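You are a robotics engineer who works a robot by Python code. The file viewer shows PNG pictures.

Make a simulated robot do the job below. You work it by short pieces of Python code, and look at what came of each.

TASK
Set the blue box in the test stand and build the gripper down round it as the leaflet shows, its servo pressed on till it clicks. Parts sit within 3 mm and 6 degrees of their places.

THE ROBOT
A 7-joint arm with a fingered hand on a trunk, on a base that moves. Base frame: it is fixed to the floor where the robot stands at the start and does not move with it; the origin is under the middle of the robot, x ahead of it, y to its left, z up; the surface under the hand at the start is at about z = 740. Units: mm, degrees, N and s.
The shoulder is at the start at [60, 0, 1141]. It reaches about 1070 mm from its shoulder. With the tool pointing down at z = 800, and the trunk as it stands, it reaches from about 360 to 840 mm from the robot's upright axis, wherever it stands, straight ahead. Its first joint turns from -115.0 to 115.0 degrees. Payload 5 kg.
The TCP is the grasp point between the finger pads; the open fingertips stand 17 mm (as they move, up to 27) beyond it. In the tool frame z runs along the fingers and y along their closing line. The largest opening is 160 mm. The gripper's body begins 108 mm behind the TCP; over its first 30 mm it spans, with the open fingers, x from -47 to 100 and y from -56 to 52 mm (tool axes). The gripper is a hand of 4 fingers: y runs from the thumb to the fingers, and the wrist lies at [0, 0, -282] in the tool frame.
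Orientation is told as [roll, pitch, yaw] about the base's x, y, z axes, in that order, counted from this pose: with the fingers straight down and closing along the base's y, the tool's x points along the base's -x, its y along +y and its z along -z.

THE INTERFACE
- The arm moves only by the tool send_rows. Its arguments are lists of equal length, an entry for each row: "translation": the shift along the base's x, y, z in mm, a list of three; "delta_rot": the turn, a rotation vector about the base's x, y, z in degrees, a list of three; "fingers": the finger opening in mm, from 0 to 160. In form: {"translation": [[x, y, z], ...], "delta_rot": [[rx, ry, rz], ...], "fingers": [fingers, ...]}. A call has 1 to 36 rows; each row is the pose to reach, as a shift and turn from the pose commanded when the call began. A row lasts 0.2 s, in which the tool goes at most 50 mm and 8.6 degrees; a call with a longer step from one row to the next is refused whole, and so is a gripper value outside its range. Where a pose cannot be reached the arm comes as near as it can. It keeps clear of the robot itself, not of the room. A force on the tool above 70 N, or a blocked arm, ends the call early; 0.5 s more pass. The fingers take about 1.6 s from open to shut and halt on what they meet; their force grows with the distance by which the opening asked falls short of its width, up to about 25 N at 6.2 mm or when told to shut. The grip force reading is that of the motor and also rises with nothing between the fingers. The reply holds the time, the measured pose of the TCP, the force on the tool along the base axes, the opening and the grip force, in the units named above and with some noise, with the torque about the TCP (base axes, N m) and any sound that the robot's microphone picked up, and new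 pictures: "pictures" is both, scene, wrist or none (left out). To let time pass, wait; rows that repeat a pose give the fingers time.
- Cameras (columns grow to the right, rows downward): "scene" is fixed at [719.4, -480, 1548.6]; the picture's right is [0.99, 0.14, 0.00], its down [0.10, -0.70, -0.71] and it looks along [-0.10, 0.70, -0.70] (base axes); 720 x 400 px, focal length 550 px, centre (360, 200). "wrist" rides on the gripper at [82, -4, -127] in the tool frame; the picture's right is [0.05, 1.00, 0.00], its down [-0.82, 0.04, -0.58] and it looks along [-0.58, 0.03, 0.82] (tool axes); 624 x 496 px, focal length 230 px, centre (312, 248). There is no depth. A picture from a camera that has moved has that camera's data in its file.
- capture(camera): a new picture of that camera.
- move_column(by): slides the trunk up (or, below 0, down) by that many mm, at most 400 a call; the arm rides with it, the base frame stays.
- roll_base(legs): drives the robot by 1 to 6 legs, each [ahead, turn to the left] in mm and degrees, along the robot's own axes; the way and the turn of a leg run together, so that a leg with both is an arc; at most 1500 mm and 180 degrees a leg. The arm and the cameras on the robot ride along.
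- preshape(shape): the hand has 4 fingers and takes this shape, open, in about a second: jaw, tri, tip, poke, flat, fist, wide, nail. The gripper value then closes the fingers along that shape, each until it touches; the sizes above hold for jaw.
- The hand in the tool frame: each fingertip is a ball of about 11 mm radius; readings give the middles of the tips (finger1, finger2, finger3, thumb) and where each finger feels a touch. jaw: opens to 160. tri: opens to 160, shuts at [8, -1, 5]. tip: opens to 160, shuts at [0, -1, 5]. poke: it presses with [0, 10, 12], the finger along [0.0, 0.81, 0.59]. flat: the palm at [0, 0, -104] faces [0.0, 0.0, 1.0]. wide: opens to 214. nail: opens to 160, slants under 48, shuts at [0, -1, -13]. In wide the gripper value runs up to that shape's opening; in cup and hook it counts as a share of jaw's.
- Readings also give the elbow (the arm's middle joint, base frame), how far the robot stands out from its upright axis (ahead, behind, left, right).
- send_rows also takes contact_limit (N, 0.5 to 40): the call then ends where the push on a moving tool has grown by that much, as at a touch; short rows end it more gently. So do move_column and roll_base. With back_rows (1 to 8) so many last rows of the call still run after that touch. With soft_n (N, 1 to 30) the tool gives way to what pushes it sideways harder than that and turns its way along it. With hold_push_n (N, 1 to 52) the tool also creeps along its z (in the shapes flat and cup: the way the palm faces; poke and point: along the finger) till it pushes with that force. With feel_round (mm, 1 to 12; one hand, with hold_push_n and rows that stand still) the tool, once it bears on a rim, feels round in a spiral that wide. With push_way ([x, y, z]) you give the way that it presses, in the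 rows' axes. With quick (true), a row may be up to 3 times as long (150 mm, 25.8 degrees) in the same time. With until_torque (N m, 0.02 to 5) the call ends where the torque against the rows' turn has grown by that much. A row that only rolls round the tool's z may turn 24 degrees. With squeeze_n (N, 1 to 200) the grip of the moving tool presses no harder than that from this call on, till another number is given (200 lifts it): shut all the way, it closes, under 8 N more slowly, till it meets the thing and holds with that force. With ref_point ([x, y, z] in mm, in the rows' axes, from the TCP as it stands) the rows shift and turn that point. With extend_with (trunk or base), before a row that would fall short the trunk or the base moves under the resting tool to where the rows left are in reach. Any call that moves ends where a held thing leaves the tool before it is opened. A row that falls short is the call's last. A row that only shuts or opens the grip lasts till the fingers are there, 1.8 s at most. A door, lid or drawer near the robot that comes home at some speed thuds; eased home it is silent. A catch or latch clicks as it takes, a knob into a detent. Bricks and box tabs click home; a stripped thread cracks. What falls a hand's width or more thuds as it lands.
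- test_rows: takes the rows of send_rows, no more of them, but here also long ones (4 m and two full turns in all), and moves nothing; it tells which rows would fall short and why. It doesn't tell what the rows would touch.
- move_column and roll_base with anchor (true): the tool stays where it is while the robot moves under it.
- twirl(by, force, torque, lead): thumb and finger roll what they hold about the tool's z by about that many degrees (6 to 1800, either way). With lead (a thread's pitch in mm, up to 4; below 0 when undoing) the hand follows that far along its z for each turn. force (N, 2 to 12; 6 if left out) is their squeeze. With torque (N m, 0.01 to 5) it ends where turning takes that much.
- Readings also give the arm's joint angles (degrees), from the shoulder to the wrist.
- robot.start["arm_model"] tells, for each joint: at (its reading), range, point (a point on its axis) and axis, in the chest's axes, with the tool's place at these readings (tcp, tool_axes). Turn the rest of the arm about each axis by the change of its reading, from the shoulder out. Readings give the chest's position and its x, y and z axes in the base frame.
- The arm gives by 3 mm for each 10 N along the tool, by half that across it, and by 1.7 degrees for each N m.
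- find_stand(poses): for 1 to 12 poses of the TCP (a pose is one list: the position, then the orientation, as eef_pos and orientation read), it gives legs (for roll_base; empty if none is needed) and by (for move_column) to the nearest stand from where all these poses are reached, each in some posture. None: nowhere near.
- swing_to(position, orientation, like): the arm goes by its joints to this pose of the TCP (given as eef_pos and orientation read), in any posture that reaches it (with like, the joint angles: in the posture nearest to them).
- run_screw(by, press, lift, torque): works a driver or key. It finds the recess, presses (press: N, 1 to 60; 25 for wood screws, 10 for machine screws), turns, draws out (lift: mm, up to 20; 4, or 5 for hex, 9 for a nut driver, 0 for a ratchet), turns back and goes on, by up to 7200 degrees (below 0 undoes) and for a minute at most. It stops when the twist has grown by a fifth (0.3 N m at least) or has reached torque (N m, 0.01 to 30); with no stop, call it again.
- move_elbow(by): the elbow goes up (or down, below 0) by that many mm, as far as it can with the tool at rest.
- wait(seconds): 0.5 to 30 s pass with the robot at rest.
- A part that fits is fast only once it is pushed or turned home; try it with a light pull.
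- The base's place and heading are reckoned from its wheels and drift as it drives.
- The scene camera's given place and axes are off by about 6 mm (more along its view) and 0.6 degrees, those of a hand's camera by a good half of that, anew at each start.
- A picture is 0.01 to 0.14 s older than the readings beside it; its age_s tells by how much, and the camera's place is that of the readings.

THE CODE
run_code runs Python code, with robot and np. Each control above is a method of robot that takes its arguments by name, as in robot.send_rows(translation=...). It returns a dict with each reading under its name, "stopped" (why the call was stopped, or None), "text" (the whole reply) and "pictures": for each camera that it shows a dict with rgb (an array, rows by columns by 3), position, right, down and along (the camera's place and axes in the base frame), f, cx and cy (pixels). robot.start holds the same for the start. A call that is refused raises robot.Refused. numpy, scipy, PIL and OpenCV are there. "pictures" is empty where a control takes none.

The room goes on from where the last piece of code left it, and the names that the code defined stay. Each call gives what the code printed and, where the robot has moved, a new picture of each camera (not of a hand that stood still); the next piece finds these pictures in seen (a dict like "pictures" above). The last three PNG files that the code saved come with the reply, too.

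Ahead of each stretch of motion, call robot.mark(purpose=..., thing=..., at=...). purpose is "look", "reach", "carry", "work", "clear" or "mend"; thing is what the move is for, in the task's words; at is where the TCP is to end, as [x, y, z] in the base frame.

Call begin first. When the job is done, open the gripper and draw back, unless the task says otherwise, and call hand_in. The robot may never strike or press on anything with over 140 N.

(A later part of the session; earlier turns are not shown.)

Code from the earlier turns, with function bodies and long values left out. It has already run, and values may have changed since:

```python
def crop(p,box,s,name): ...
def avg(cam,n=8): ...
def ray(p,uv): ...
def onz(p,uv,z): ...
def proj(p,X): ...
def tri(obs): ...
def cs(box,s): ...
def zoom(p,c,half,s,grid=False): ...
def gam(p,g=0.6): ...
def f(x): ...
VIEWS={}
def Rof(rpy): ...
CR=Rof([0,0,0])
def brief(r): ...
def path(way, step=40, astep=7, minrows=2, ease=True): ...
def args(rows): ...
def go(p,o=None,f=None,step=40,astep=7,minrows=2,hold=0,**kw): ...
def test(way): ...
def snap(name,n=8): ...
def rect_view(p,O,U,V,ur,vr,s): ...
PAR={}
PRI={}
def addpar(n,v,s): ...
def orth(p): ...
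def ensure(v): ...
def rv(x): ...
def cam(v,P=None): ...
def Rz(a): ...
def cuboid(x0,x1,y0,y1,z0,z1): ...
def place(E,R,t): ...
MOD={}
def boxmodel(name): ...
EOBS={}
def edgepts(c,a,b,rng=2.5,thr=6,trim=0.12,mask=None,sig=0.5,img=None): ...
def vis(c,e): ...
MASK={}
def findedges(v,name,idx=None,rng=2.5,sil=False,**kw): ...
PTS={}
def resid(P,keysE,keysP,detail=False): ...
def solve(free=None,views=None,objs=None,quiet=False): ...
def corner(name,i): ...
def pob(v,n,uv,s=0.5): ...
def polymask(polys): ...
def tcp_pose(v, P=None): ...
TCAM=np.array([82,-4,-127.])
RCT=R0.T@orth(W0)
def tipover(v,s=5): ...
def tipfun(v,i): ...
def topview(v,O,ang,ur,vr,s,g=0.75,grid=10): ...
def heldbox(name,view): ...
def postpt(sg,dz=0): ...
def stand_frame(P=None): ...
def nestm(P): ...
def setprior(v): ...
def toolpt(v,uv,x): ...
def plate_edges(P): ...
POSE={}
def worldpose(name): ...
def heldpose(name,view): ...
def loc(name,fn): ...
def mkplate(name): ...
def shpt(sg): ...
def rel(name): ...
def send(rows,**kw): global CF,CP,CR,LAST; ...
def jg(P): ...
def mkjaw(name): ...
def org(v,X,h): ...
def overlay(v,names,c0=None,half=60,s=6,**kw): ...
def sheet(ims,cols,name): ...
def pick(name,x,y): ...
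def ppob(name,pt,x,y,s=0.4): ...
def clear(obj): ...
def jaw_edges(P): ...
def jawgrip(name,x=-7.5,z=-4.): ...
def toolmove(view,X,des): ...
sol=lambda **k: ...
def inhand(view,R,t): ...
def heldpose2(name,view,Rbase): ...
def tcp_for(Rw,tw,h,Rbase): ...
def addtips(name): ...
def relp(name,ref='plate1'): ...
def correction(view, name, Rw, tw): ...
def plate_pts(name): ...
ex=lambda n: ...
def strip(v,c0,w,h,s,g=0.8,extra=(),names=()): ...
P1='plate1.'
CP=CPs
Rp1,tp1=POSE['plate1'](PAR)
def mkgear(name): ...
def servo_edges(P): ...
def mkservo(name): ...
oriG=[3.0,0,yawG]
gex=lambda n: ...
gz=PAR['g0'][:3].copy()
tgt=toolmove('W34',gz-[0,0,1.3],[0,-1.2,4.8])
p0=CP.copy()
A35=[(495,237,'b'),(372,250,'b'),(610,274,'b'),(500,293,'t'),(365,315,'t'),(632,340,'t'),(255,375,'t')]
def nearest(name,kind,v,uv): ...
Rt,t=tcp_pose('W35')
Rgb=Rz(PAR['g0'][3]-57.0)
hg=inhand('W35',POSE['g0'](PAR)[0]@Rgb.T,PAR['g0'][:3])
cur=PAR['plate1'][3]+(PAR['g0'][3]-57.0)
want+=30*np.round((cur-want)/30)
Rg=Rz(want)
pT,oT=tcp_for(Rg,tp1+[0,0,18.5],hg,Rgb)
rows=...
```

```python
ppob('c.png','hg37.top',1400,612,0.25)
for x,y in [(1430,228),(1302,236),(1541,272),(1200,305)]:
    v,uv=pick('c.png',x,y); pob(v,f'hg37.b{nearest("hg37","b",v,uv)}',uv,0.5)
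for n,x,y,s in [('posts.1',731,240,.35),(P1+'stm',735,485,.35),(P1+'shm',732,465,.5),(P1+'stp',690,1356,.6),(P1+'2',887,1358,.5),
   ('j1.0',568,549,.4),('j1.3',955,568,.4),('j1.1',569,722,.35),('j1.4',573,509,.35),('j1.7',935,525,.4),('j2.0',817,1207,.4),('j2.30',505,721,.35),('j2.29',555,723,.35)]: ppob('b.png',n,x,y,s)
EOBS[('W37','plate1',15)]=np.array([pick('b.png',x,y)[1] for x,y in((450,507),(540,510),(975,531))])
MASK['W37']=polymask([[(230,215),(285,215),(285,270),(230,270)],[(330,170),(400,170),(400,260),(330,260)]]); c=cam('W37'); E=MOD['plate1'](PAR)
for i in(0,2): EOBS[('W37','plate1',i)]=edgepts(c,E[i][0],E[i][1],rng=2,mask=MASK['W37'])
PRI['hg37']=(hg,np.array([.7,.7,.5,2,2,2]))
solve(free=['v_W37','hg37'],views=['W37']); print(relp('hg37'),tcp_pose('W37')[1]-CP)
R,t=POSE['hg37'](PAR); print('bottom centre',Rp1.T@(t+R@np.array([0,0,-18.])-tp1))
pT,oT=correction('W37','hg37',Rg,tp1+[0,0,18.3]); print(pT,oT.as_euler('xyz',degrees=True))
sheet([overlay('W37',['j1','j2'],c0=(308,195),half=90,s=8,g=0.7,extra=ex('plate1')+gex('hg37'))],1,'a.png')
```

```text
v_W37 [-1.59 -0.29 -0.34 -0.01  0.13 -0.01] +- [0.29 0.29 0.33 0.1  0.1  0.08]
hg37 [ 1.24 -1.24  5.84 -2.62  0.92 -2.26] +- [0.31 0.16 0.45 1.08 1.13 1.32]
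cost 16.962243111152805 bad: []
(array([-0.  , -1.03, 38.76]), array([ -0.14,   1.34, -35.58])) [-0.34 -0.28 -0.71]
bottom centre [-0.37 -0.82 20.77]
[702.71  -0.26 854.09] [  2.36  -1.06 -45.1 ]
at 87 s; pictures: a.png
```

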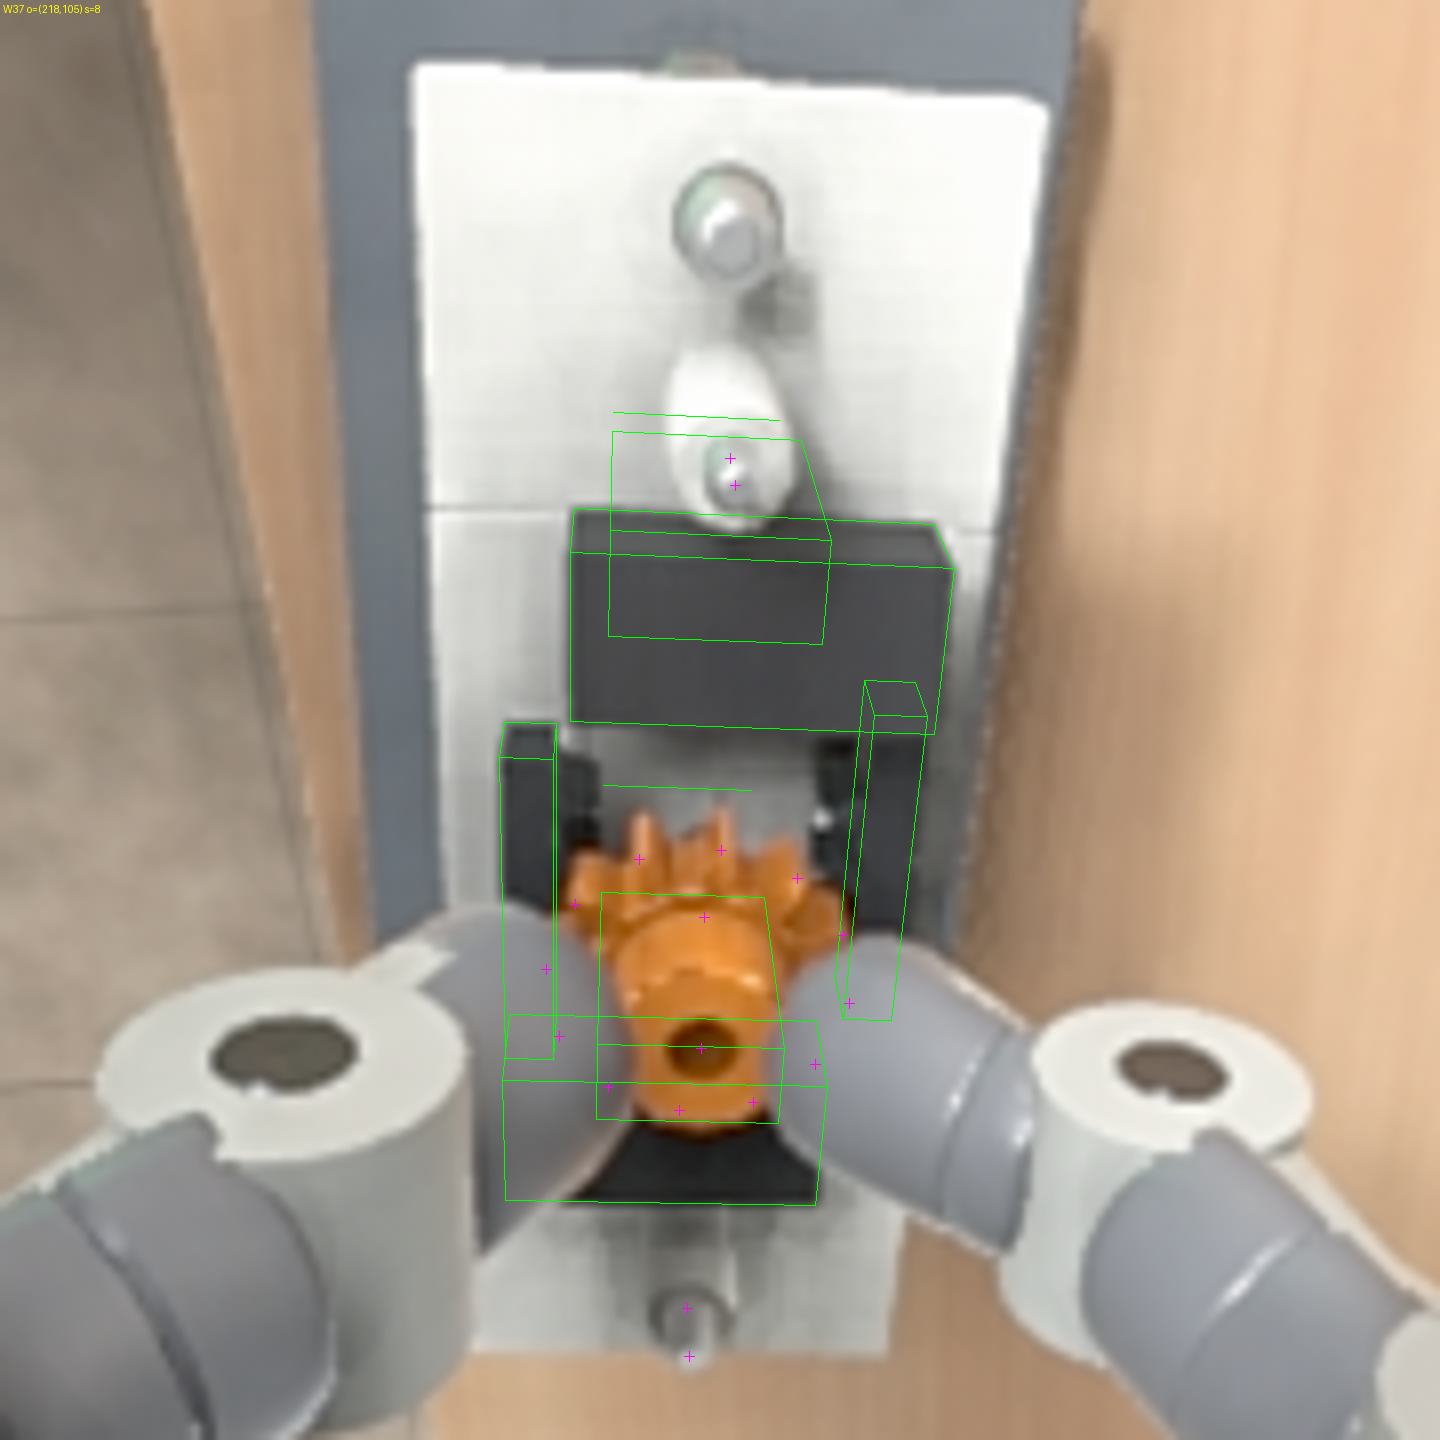

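```python
oT=Rof([2.7,-0.6,-45.4])
rows=[(pT+[0,0,z],oT,0) for z in [18.5,16.5,14.5,12.5,10.5,9,7.5,6,4.5,3,1.5]]
r=send(rows,contact_limit=2.5)
print('above seat',r['eef_pos'][2]-pT[2])
W38=snap('W38'); setprior('W38')
addpar('hg38',PAR['hg37'],[1,1,1,4,4,3]); heldpose2('hg38','W38',Rgb); mkgear('hg38')
sheet([overlay('W38',['j1','j2'],c0=(308,195),half=90,s=8,g=0.6,extra=ex('plate1')+gex('hg38'))],1,'a.png')
sheet([overlay('W38',[],c0=(308,195),half=90,s=8,g=0.6)],1,'b.png')
sheet([overlay('S_W38',[],c0=tp1+[0,0,10],half=40,s=14,g=0.6)],1,'c.png')
```

```text
t 89.0 stop: stopped in row 9: the force on the tool changed by as much as was asked; the commanded pose now lies on the row's line, as far along as the tool got | eef [703.2, 0.6, 859.7] [2.9, -0.4, -45.2] | cmd [702.71  -0.26 859.7 ] [  2.7  -0.6 -45.4] | F [0.0, 0.3, 1.6] M [-0.02, 0.03, 0.02] | w 13.9 g 8.9
    fingertips: [[30.7, 94.8, 3.6], [-0.4, 14.1, 5.1], [-30.1, 95.2, 4.0], [0.5, -19.6, 2.7]]
    touch: [-, [0.1, 9.9, 12.1], -, [1.4, -11.7, 7.6]]
    joint angles: [-11.5, 37.0, -15.3, 106.4, 7.3, 42.5, -71.0]
    joints allow a turn about the tool's z of: [310.0, -150.0]
    stopped in row 9: the force on the tool changed by as much as was asked; the commanded pose now lies on the row's line, as far along as the tool got
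above seat 5.613112637346262
W38 cam->tcp [702.2   -0.57 861.14] eef [703.2, 0.6, 859.7] cmd [702.71  -0.26 859.7 ]
at 89 s; pictures: scene, wrist, a.png, b.png, c.png
```

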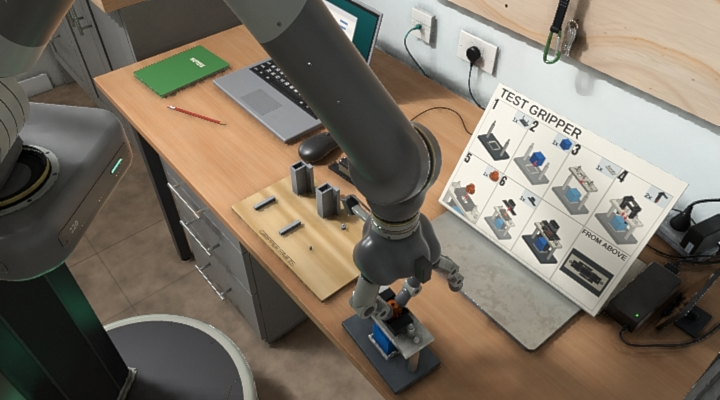

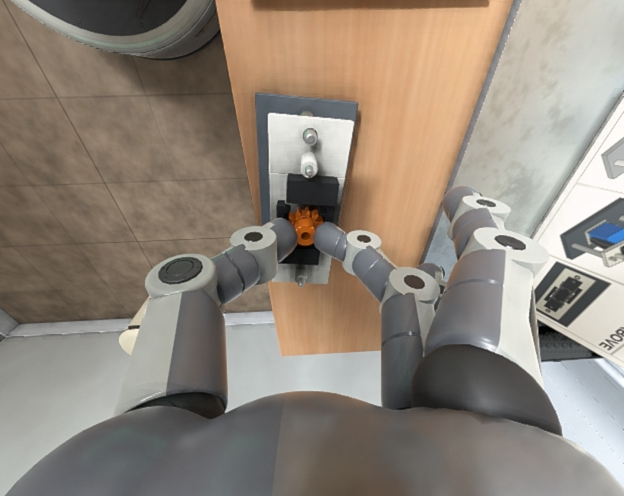

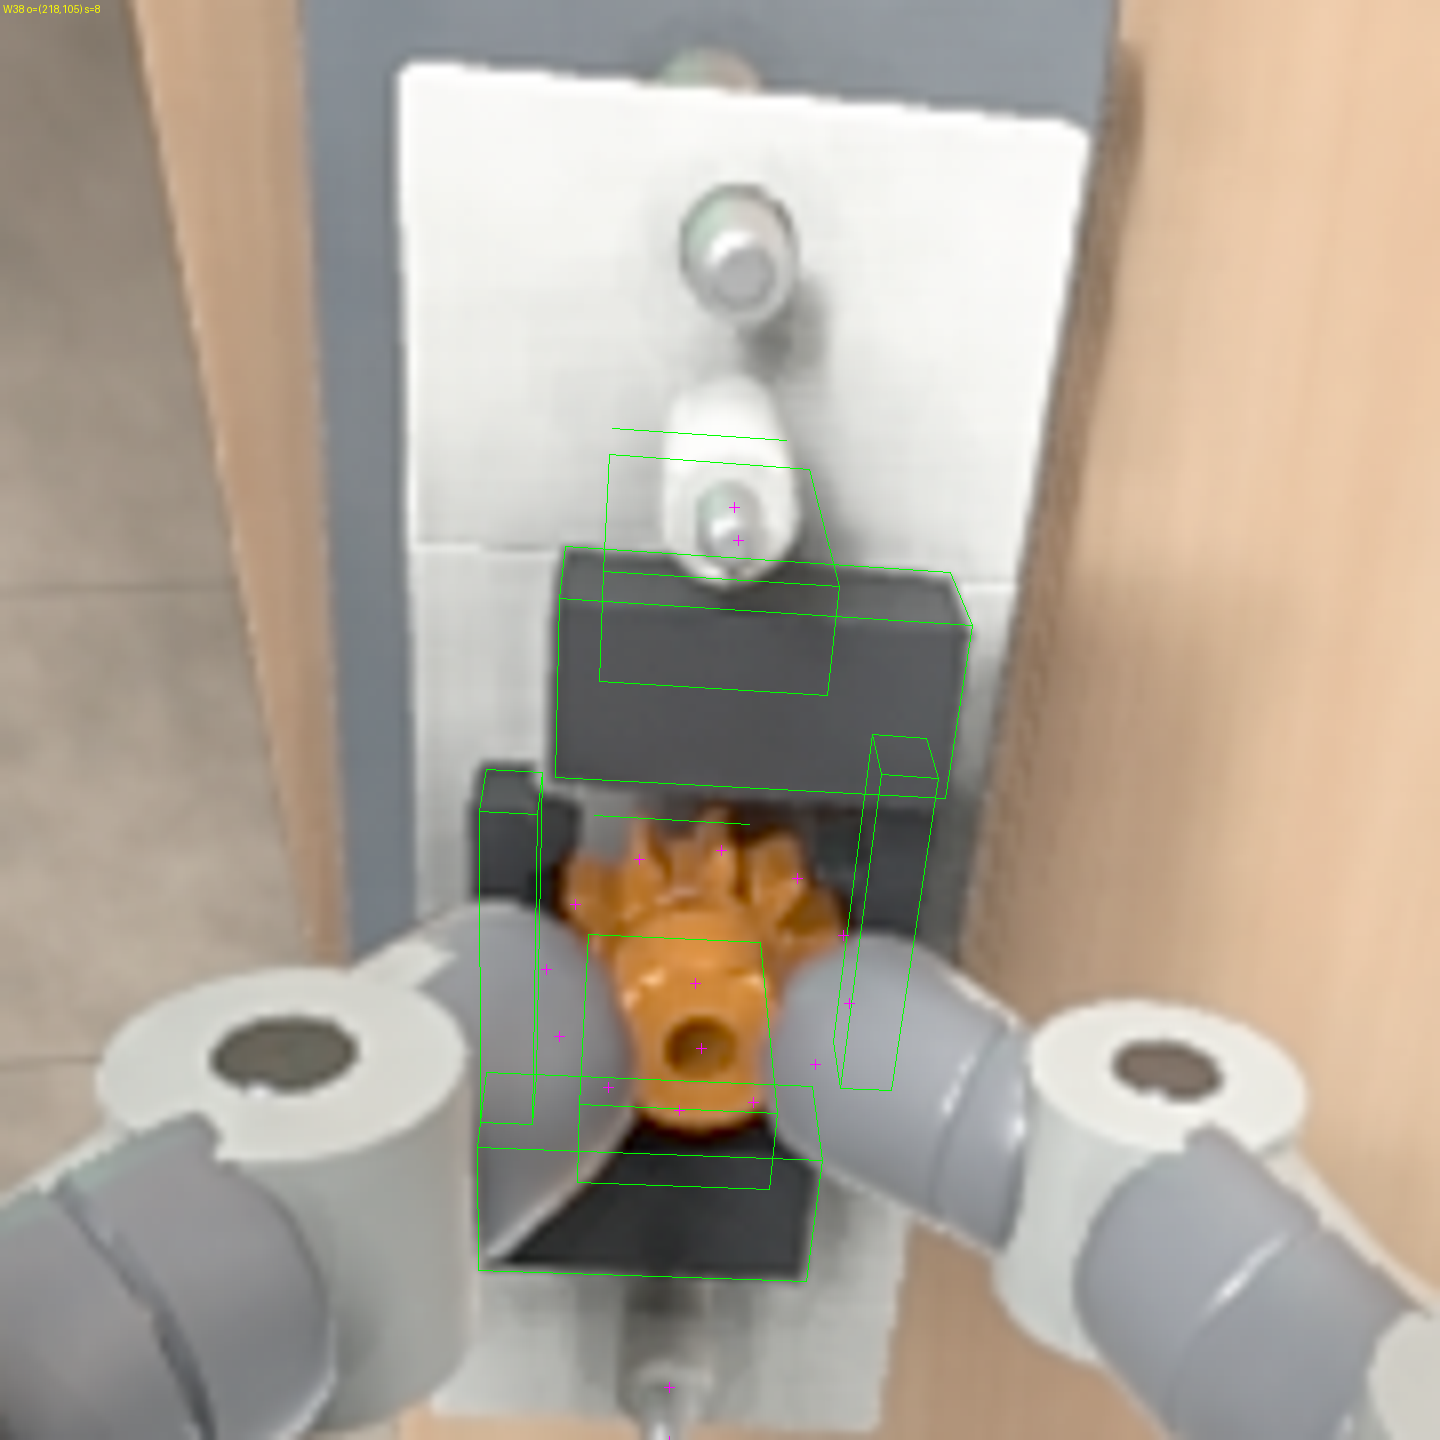

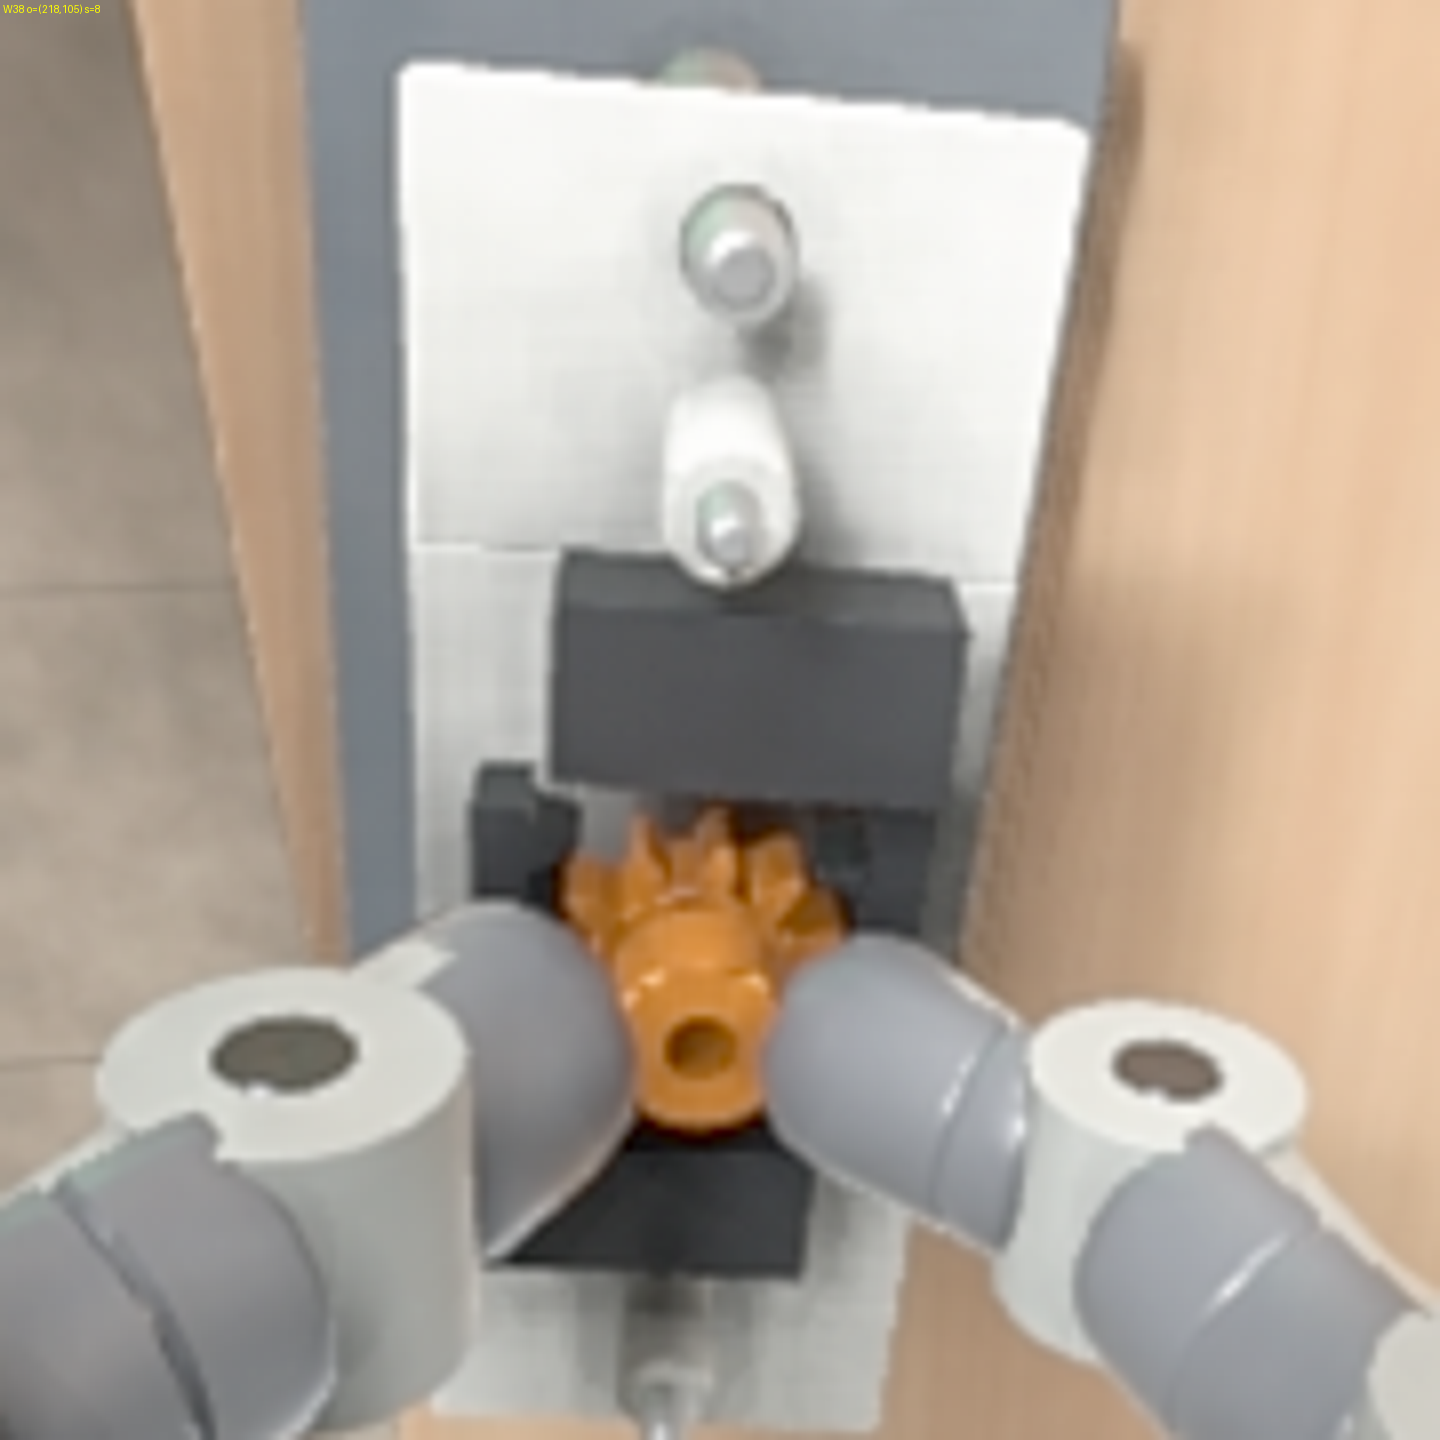

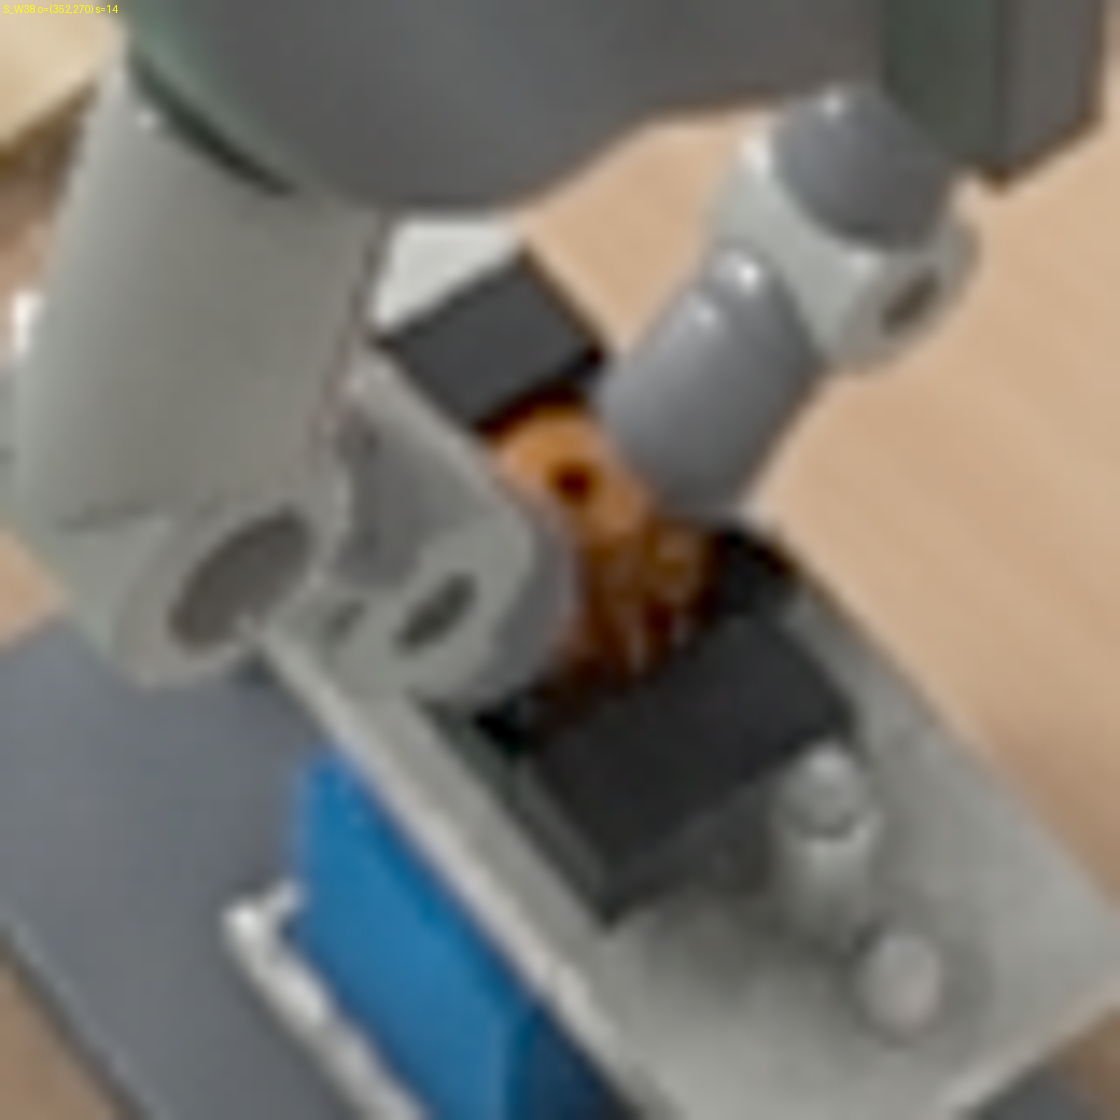

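```python
p0=CP.copy()
robot.mark(purpose="clear",thing="orange gear",at=(p0+[0,0,40]).tolist())
r=send([(p0+[0,0,0.8],CR,22.),(p0+[0,0,1.2],CR,30.),(p0+[0,0,1.2],CR,34.)])
W39=snap('W39'); setprior('W39')
addpar('g1',np.r_[tp1+[0,0,18.3],want],[2,2,5,8]); worldpose('g1'); mkgear('g1')
sheet([overlay('W39',['j1','j2'],c0=(308,195),half=90,s=8,g=0.6,extra=ex('plate1')+gex('g1'))],1,'a.png')
sheet([overlay('W39',[],c0=(308,195),half=90,s=8,g=0.6)],1,'b.png')
sheet([overlay('S_W39',[],c0=tp1+[0,0,10],half=40,s=14,g=0.6,extra=gex('g1'))],1,'c.png')
```

```text
t 90.8 stop: None | eef [703.3, -0.2, 862.0] [2.9, -0.4, -45.2] | cmd [702.71  -0.26 860.9 ] [  2.7  -0.6 -45.4] | F [-0.5, -0.9, -0.8] M [-0.02, -0.02, -0.01] | w 34.7 g 0.1
    fingertips: [[29.8, 124.0, -13.5], [-0.6, 27.5, 5.7], [-29.8, 125.0, -15.4], [-0.6, -28.9, 4.4]]
    joint angles: [-11.5, 36.9, -15.3, 106.5, 7.2, 42.5, -71.1]
    joints allow a turn about the tool's z of: [310.0, -150.0]
W39 cam->tcp [704.2    0.03 862.74] eef [703.3, -0.2, 862.0] cmd [702.71  -0.26 860.9 ]
at 91 s; pictures: scene, wrist, a.png, b.png, c.png
```

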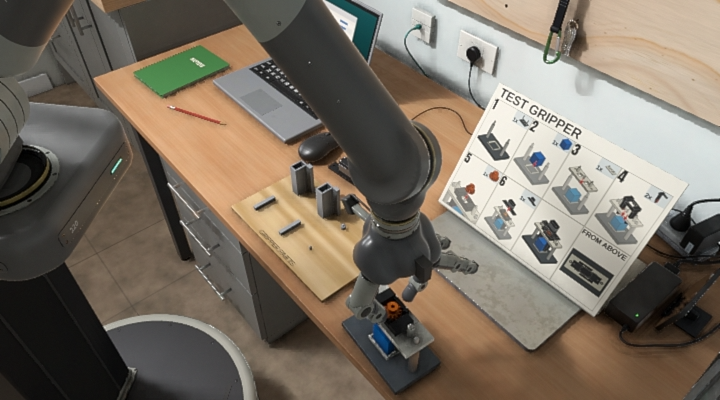

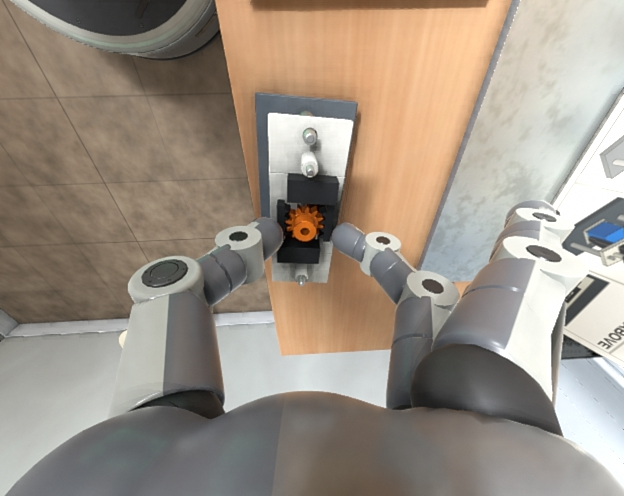

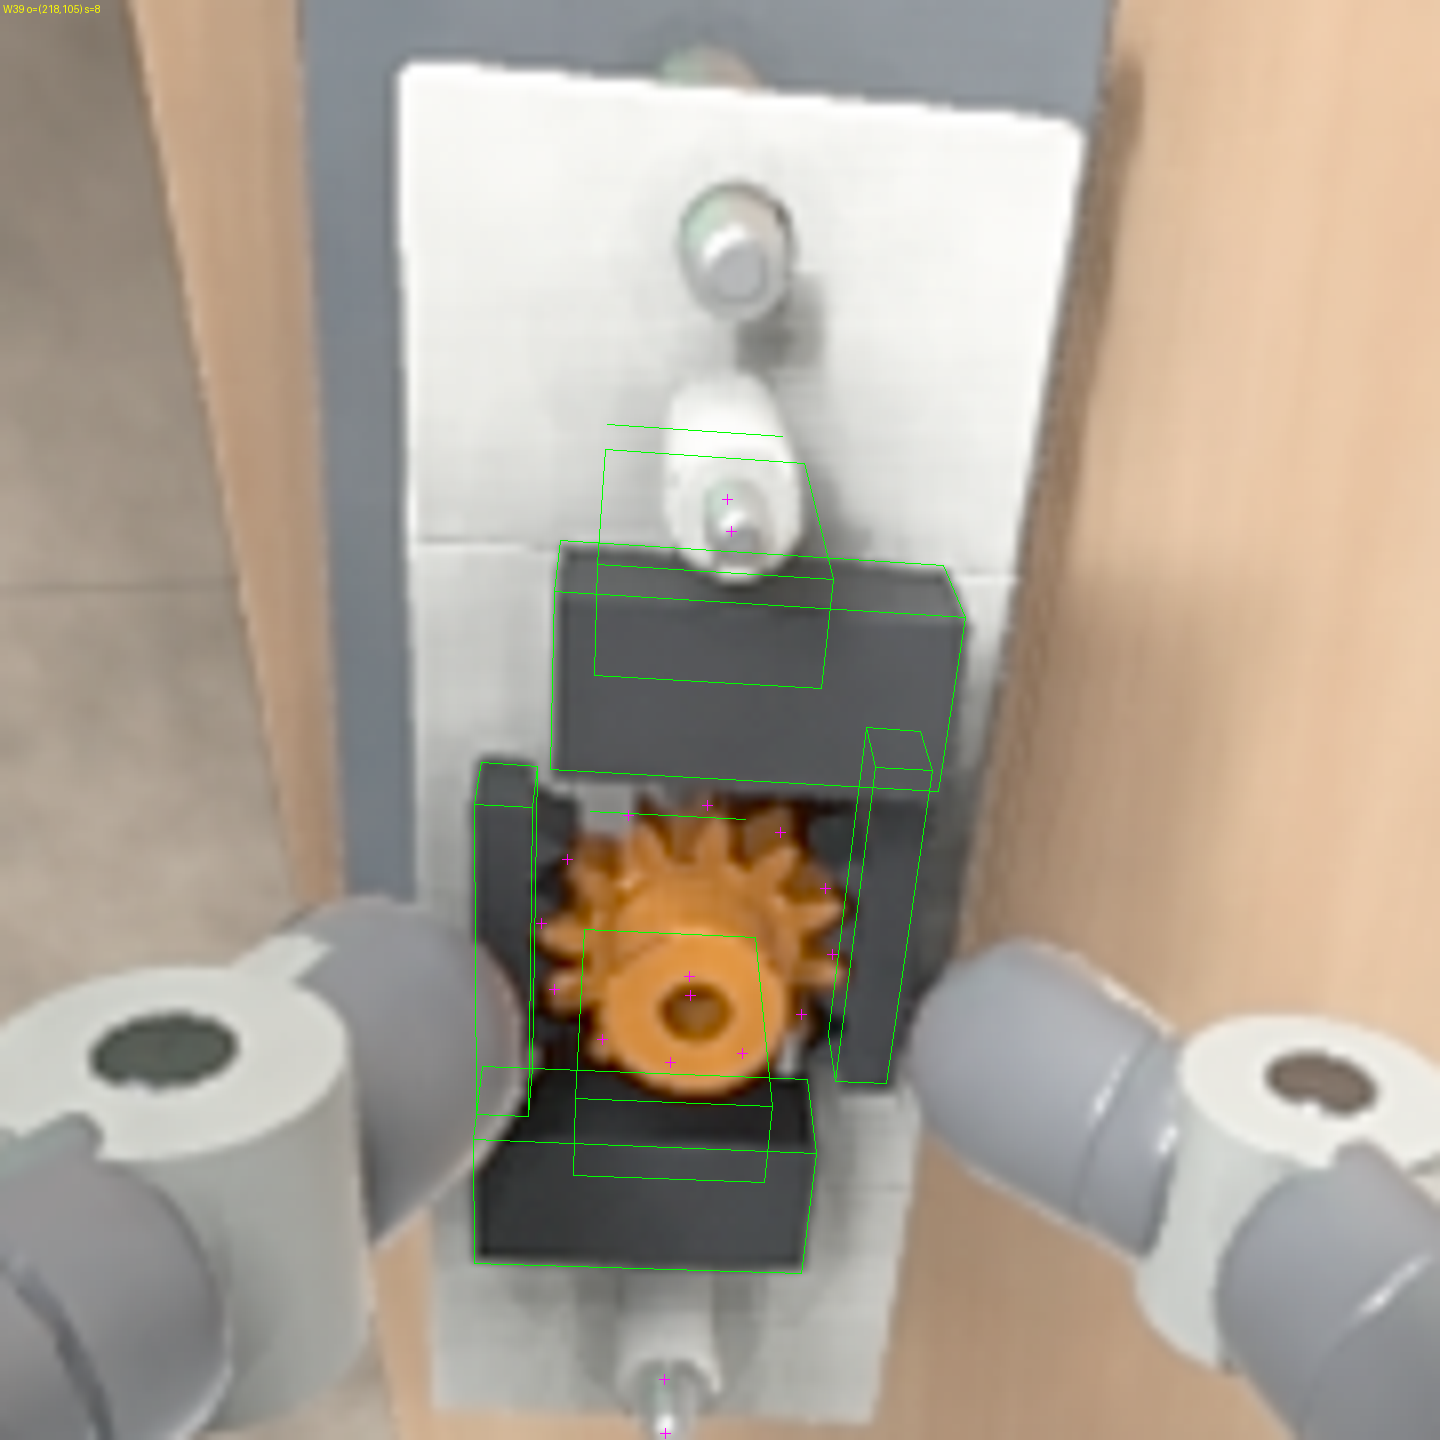

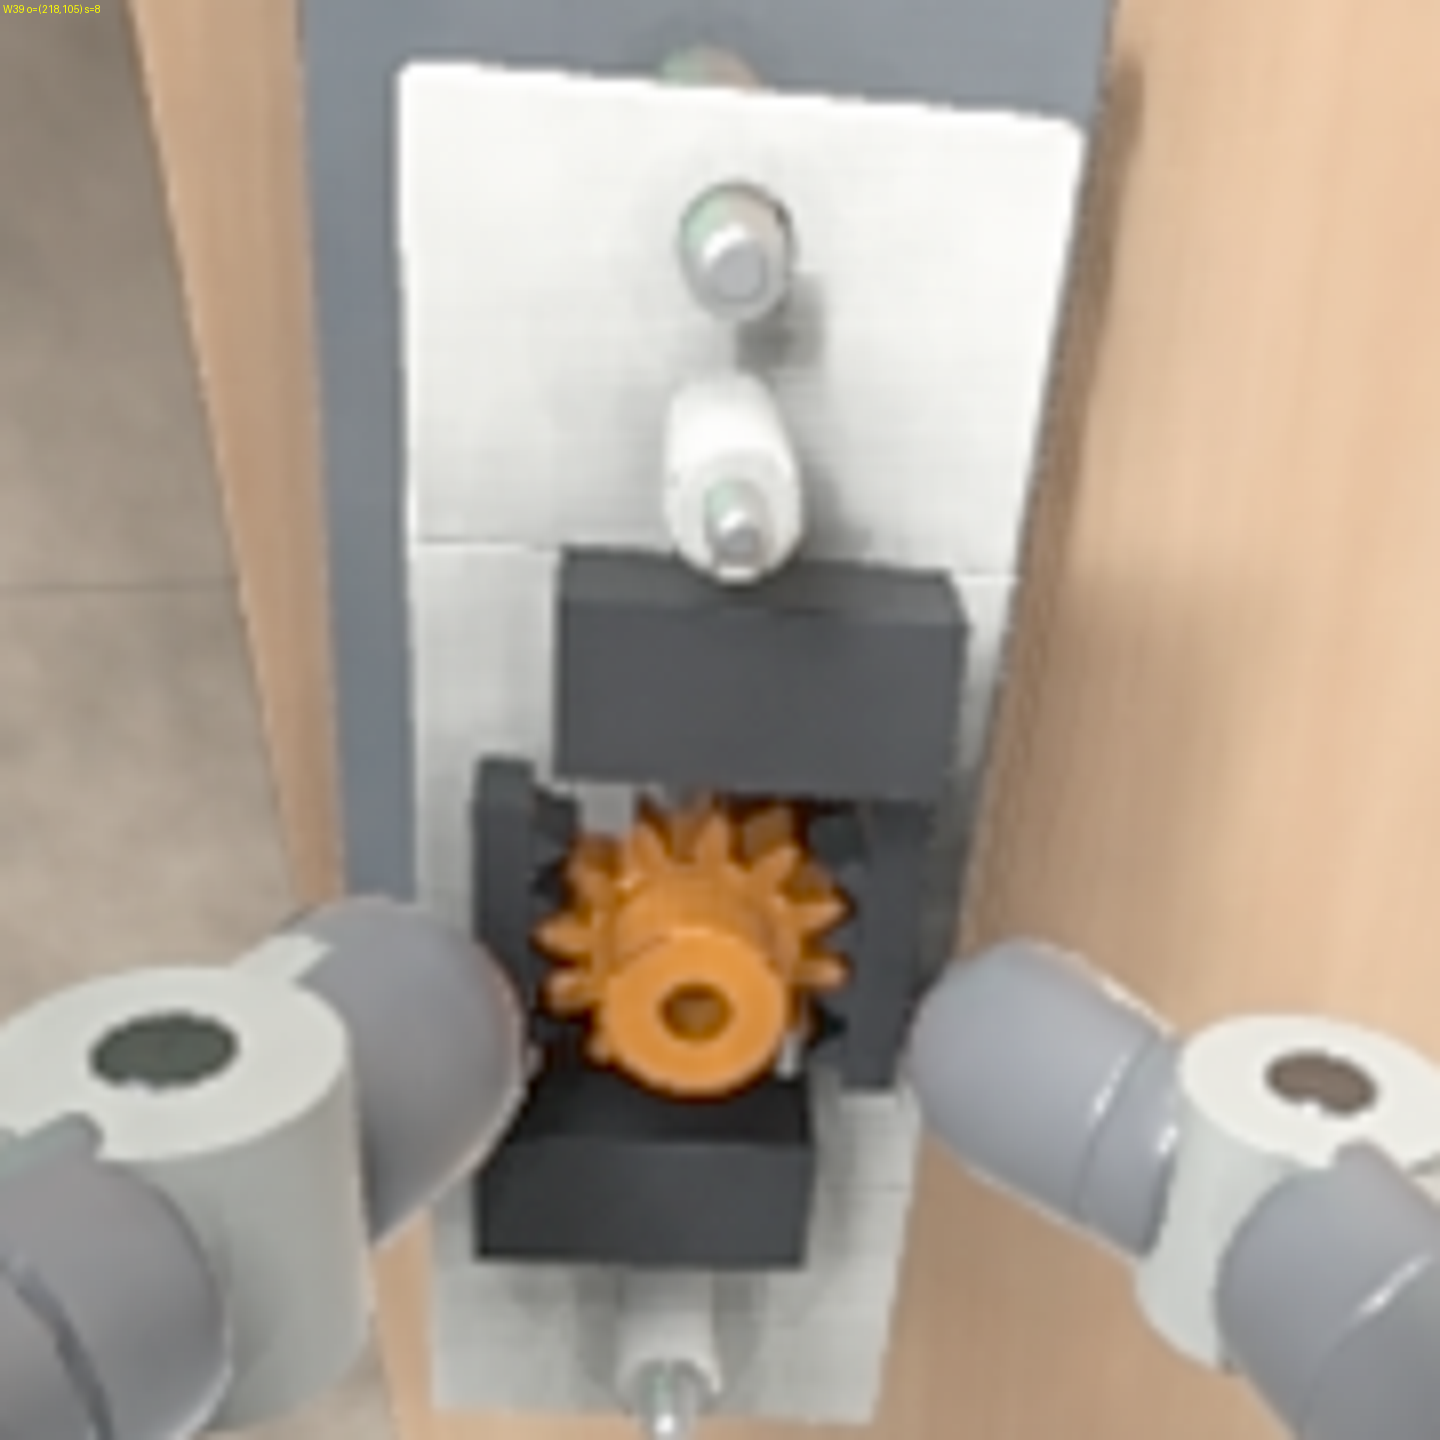

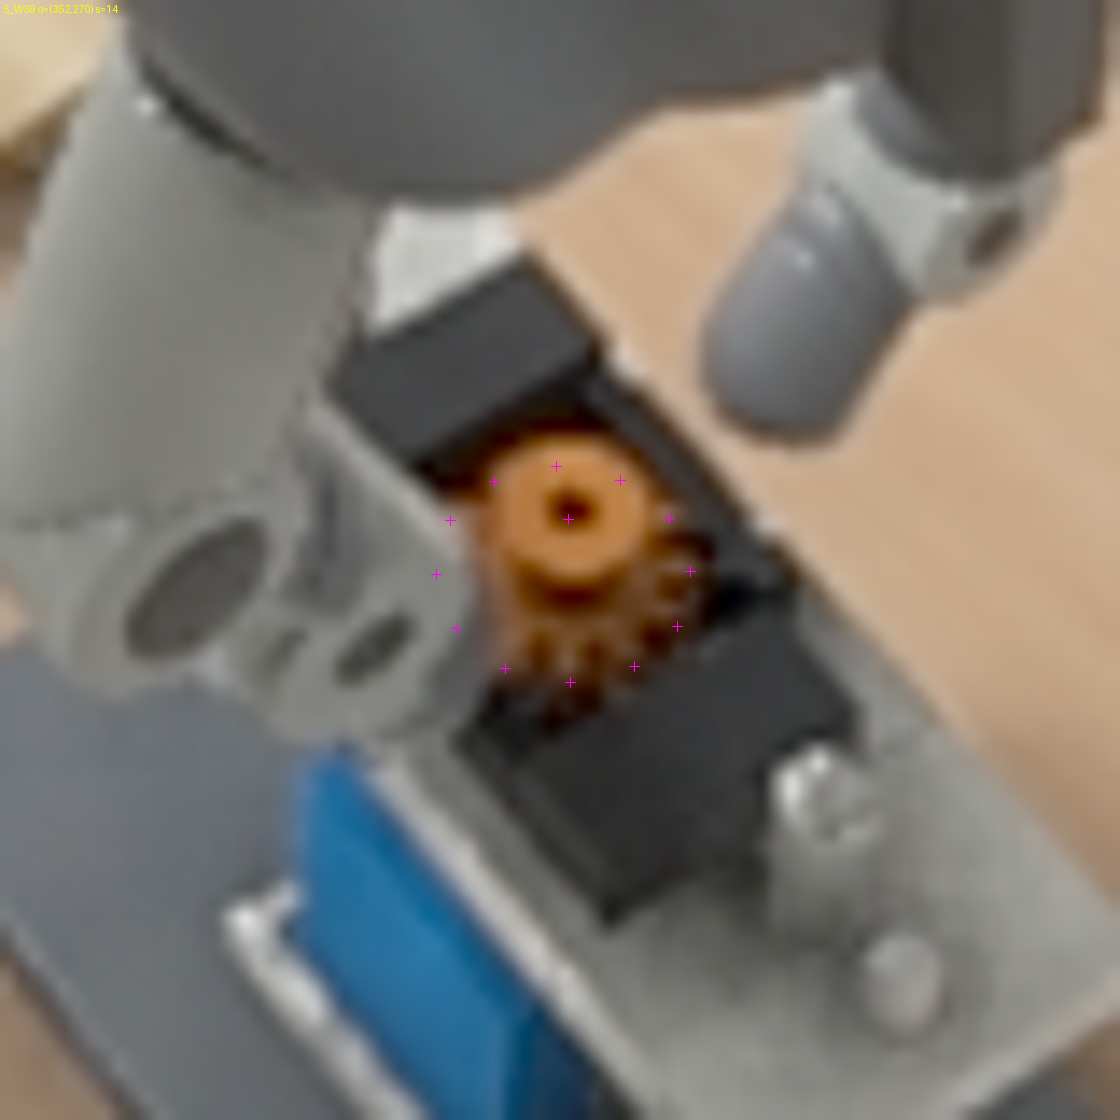

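```python
import inspect
print(PAR['sg'],PAR['s0'],PAR['g1'],PAR['he'],PAR['fw'])
print(list(VIEWS.keys()))
from PIL import Image
Image.fromarray(VIEWS['W39']['S']['rgb']).resize((1440,800),Image.LANCZOS).save('a.png')
Image.fromarray(VIEWS['W39']['rgb']).resize((1248,992),Image.LANCZOS).save('b.png')
```

```text
[102.76  22.77   3.99  38.68  18.33  35.81  44.08   0.19] [571.91 388.81 746.94 -36.13] [700.87  -0.43 847.47 -81.05] [ 3.56 -1.76 -2.04  0.28 -0.25  0.2 ] [0.]
['W2', 'W3', 'W4', 'S', 'W1', 'W5', 'W6', 'W7', 'W8', 'W9', 'W10', 'S0', 'W11', 'W12', 'W13', 'W14', 'W15', 'W16', 'W17', 'W18', 'W19', 'W20', 'W21', 'W22', 'W23', 'W24', 'W25', 'W26', 'W27', 'W28', 'W29', 'W30', 'W31', 'W32', 'W33', 'W34', 'W35', 'W36', 'W37', 'W38', 'W39']
at 91 s; pictures: a.png, b.png
```

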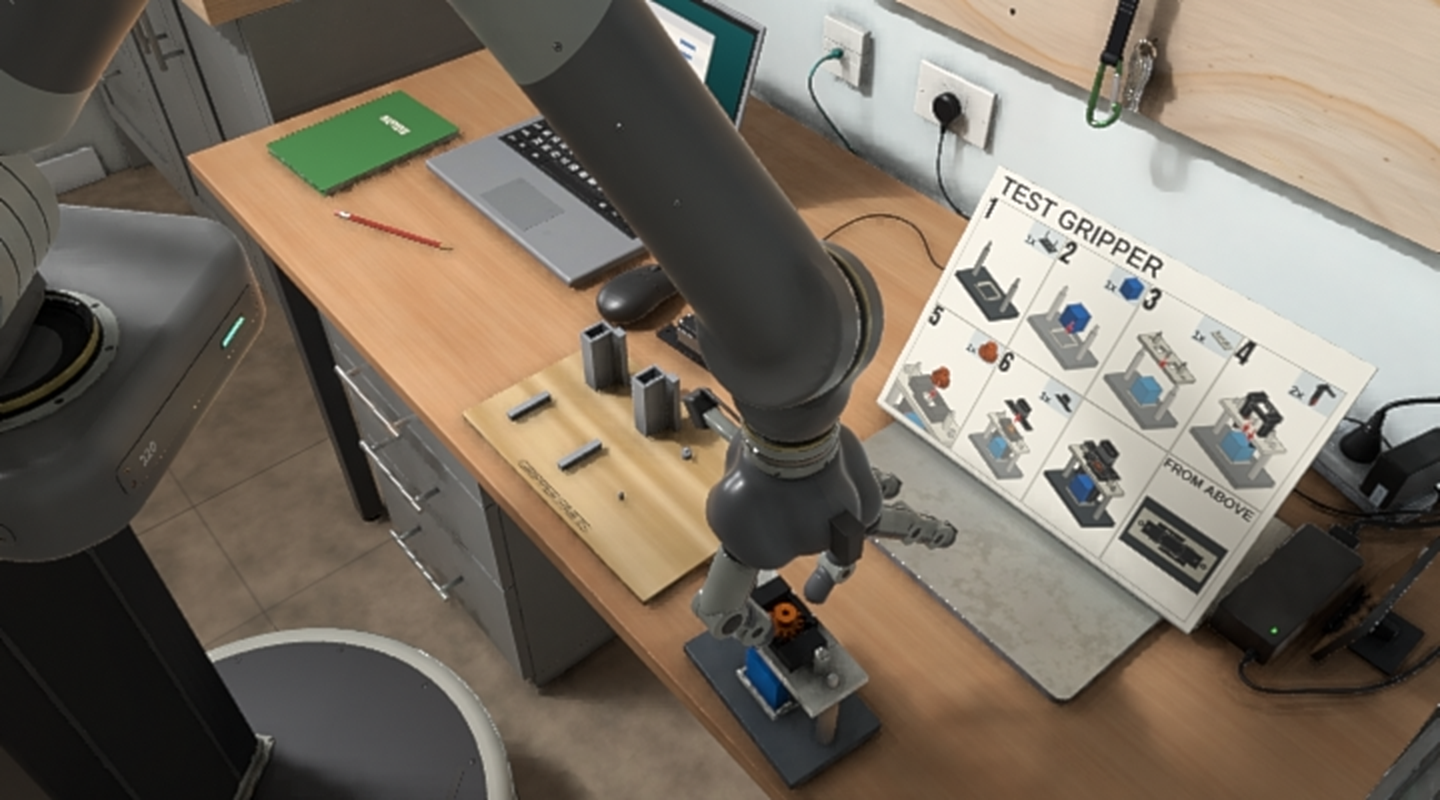

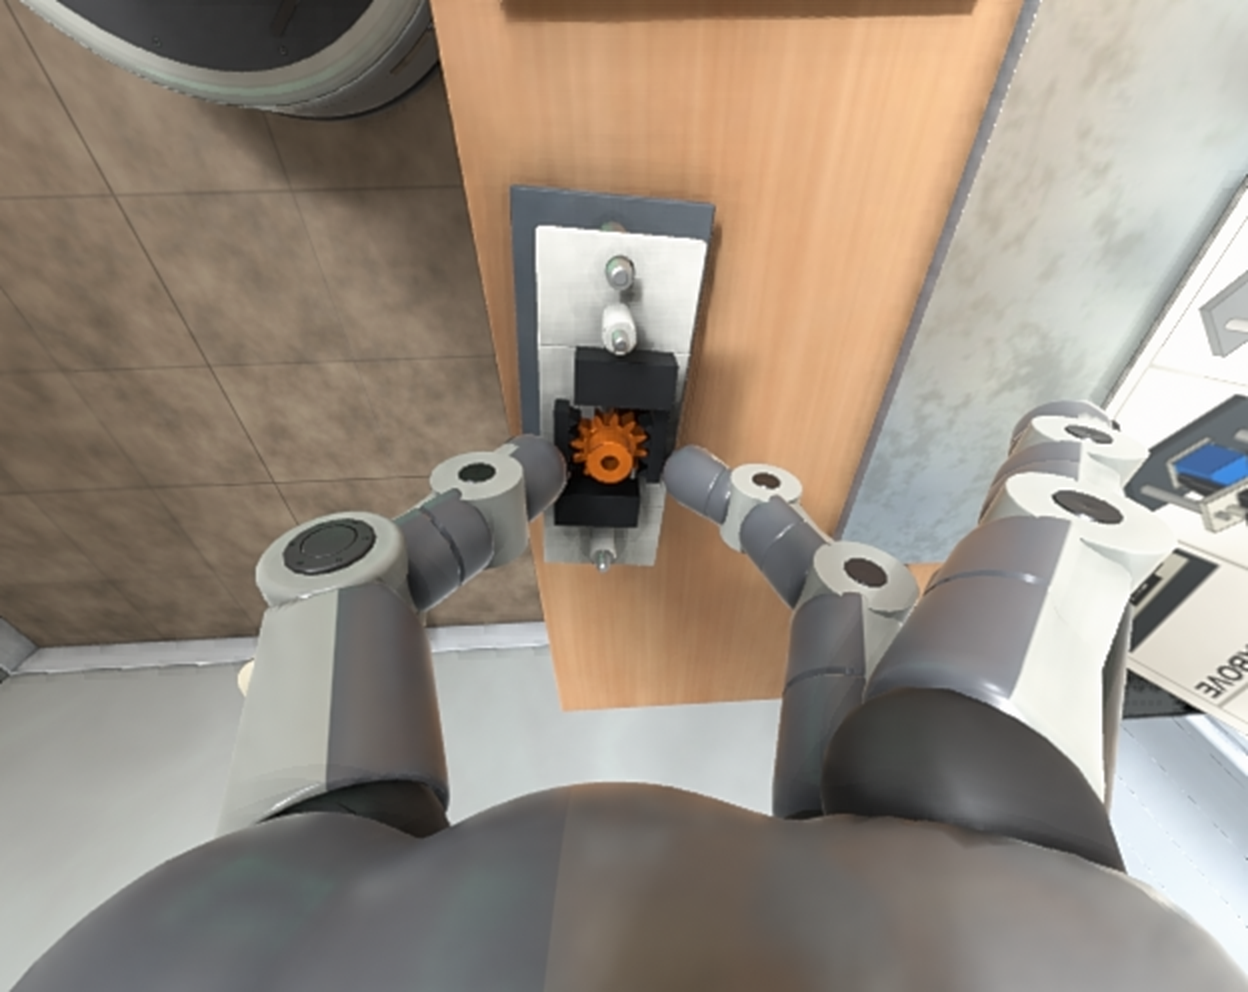

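```python
X=np.array([571.9,388.8,760.]); X2=np.array([694,463,760.])
for v in VIEWS:
    if v.startswith('W'):
        c=cam(v); d=(X-c['position']); 
        if d@c['along']>0:
            p=proj(c,X); 
            if 0<p[0]<624 and 0<p[1]<496: print(v,np.round(p),round(np.linalg.norm(d)), np.round(c['position']), np.round(proj(c,X2)))
```

```text
W2 [509. 129.] 525 [ 532.   69. 1175.] [512. 202.]
W1 [480. 189.] 542 [ 430.   70. 1175.] [487. 245.]
W11 [129. 188.] 314 [518. 186. 994.] [-39. 138.]
W12 [ 60. 224.] 258 [521. 191. 918.] [-209.  158.]
W13 [ 34. 239.] 246 [521. 190. 896.] [-278.  167.]
W14 [ 32. 239.] 246 [521. 190. 896.] [-282.  166.]
W15 [213. 375.] 542 [763. -63. 988.] [132. 367.]
W16 [208. 390.] 532 [764. -64. 962.] [123. 383.]
W17 [219. 356.] 561 [ 765.  -65. 1027.] [144. 348.]
W18 [413. 261.] 332 [707. 196. 994.] [322. 305.]
W19 [426. 285.] 303 [705. 195. 950.] [322. 331.]
W20 [426. 285.] 303 [705. 195. 951.] [322. 330.]
W21 [217. 341.] 542 [ 746.  -37. 1047.] [141. 333.]
W22 [209. 372.] 510 [746. -40. 975.] [122. 363.]
W23 [208. 372.] 510 [746. -40. 975.] [121. 364.]
W24 [217. 346.] 533 [ 746.  -39. 1025.] [139. 337.]
W33 [135. 274.] 282 [356. 343. 936.] [124. 351.]
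W34 [106. 310.] 258 [356. 342. 894.] [101. 387.]
W35 [102. 311.] 256 [357. 343. 891.] [ 98. 389.]
W36 [132. 278.] 281 [355. 342. 932.] [121. 355.]
at 91 s; pictures: none, as the robot has not moved
```

```python
ims=[overlay(v,[],c0=X,half=50,s=6,g=0.6) for v in ['W18','W19','W11','W33','S_W17','S_W24']]
sheet(ims,3,'a.png')
ims=[overlay(v,[],c0=X2,half=50,s=6,g=0.6) for v in ['W18','W19','W33','S_W24']]
sheet(ims,2,'b.png')
Image.fromarray(VIEWS['W18']['rgb']).resize((1248,992),Image.LANCZOS).save('c.png')
```

```text
at 91 s; pictures: a.png, b.png, c.png
```

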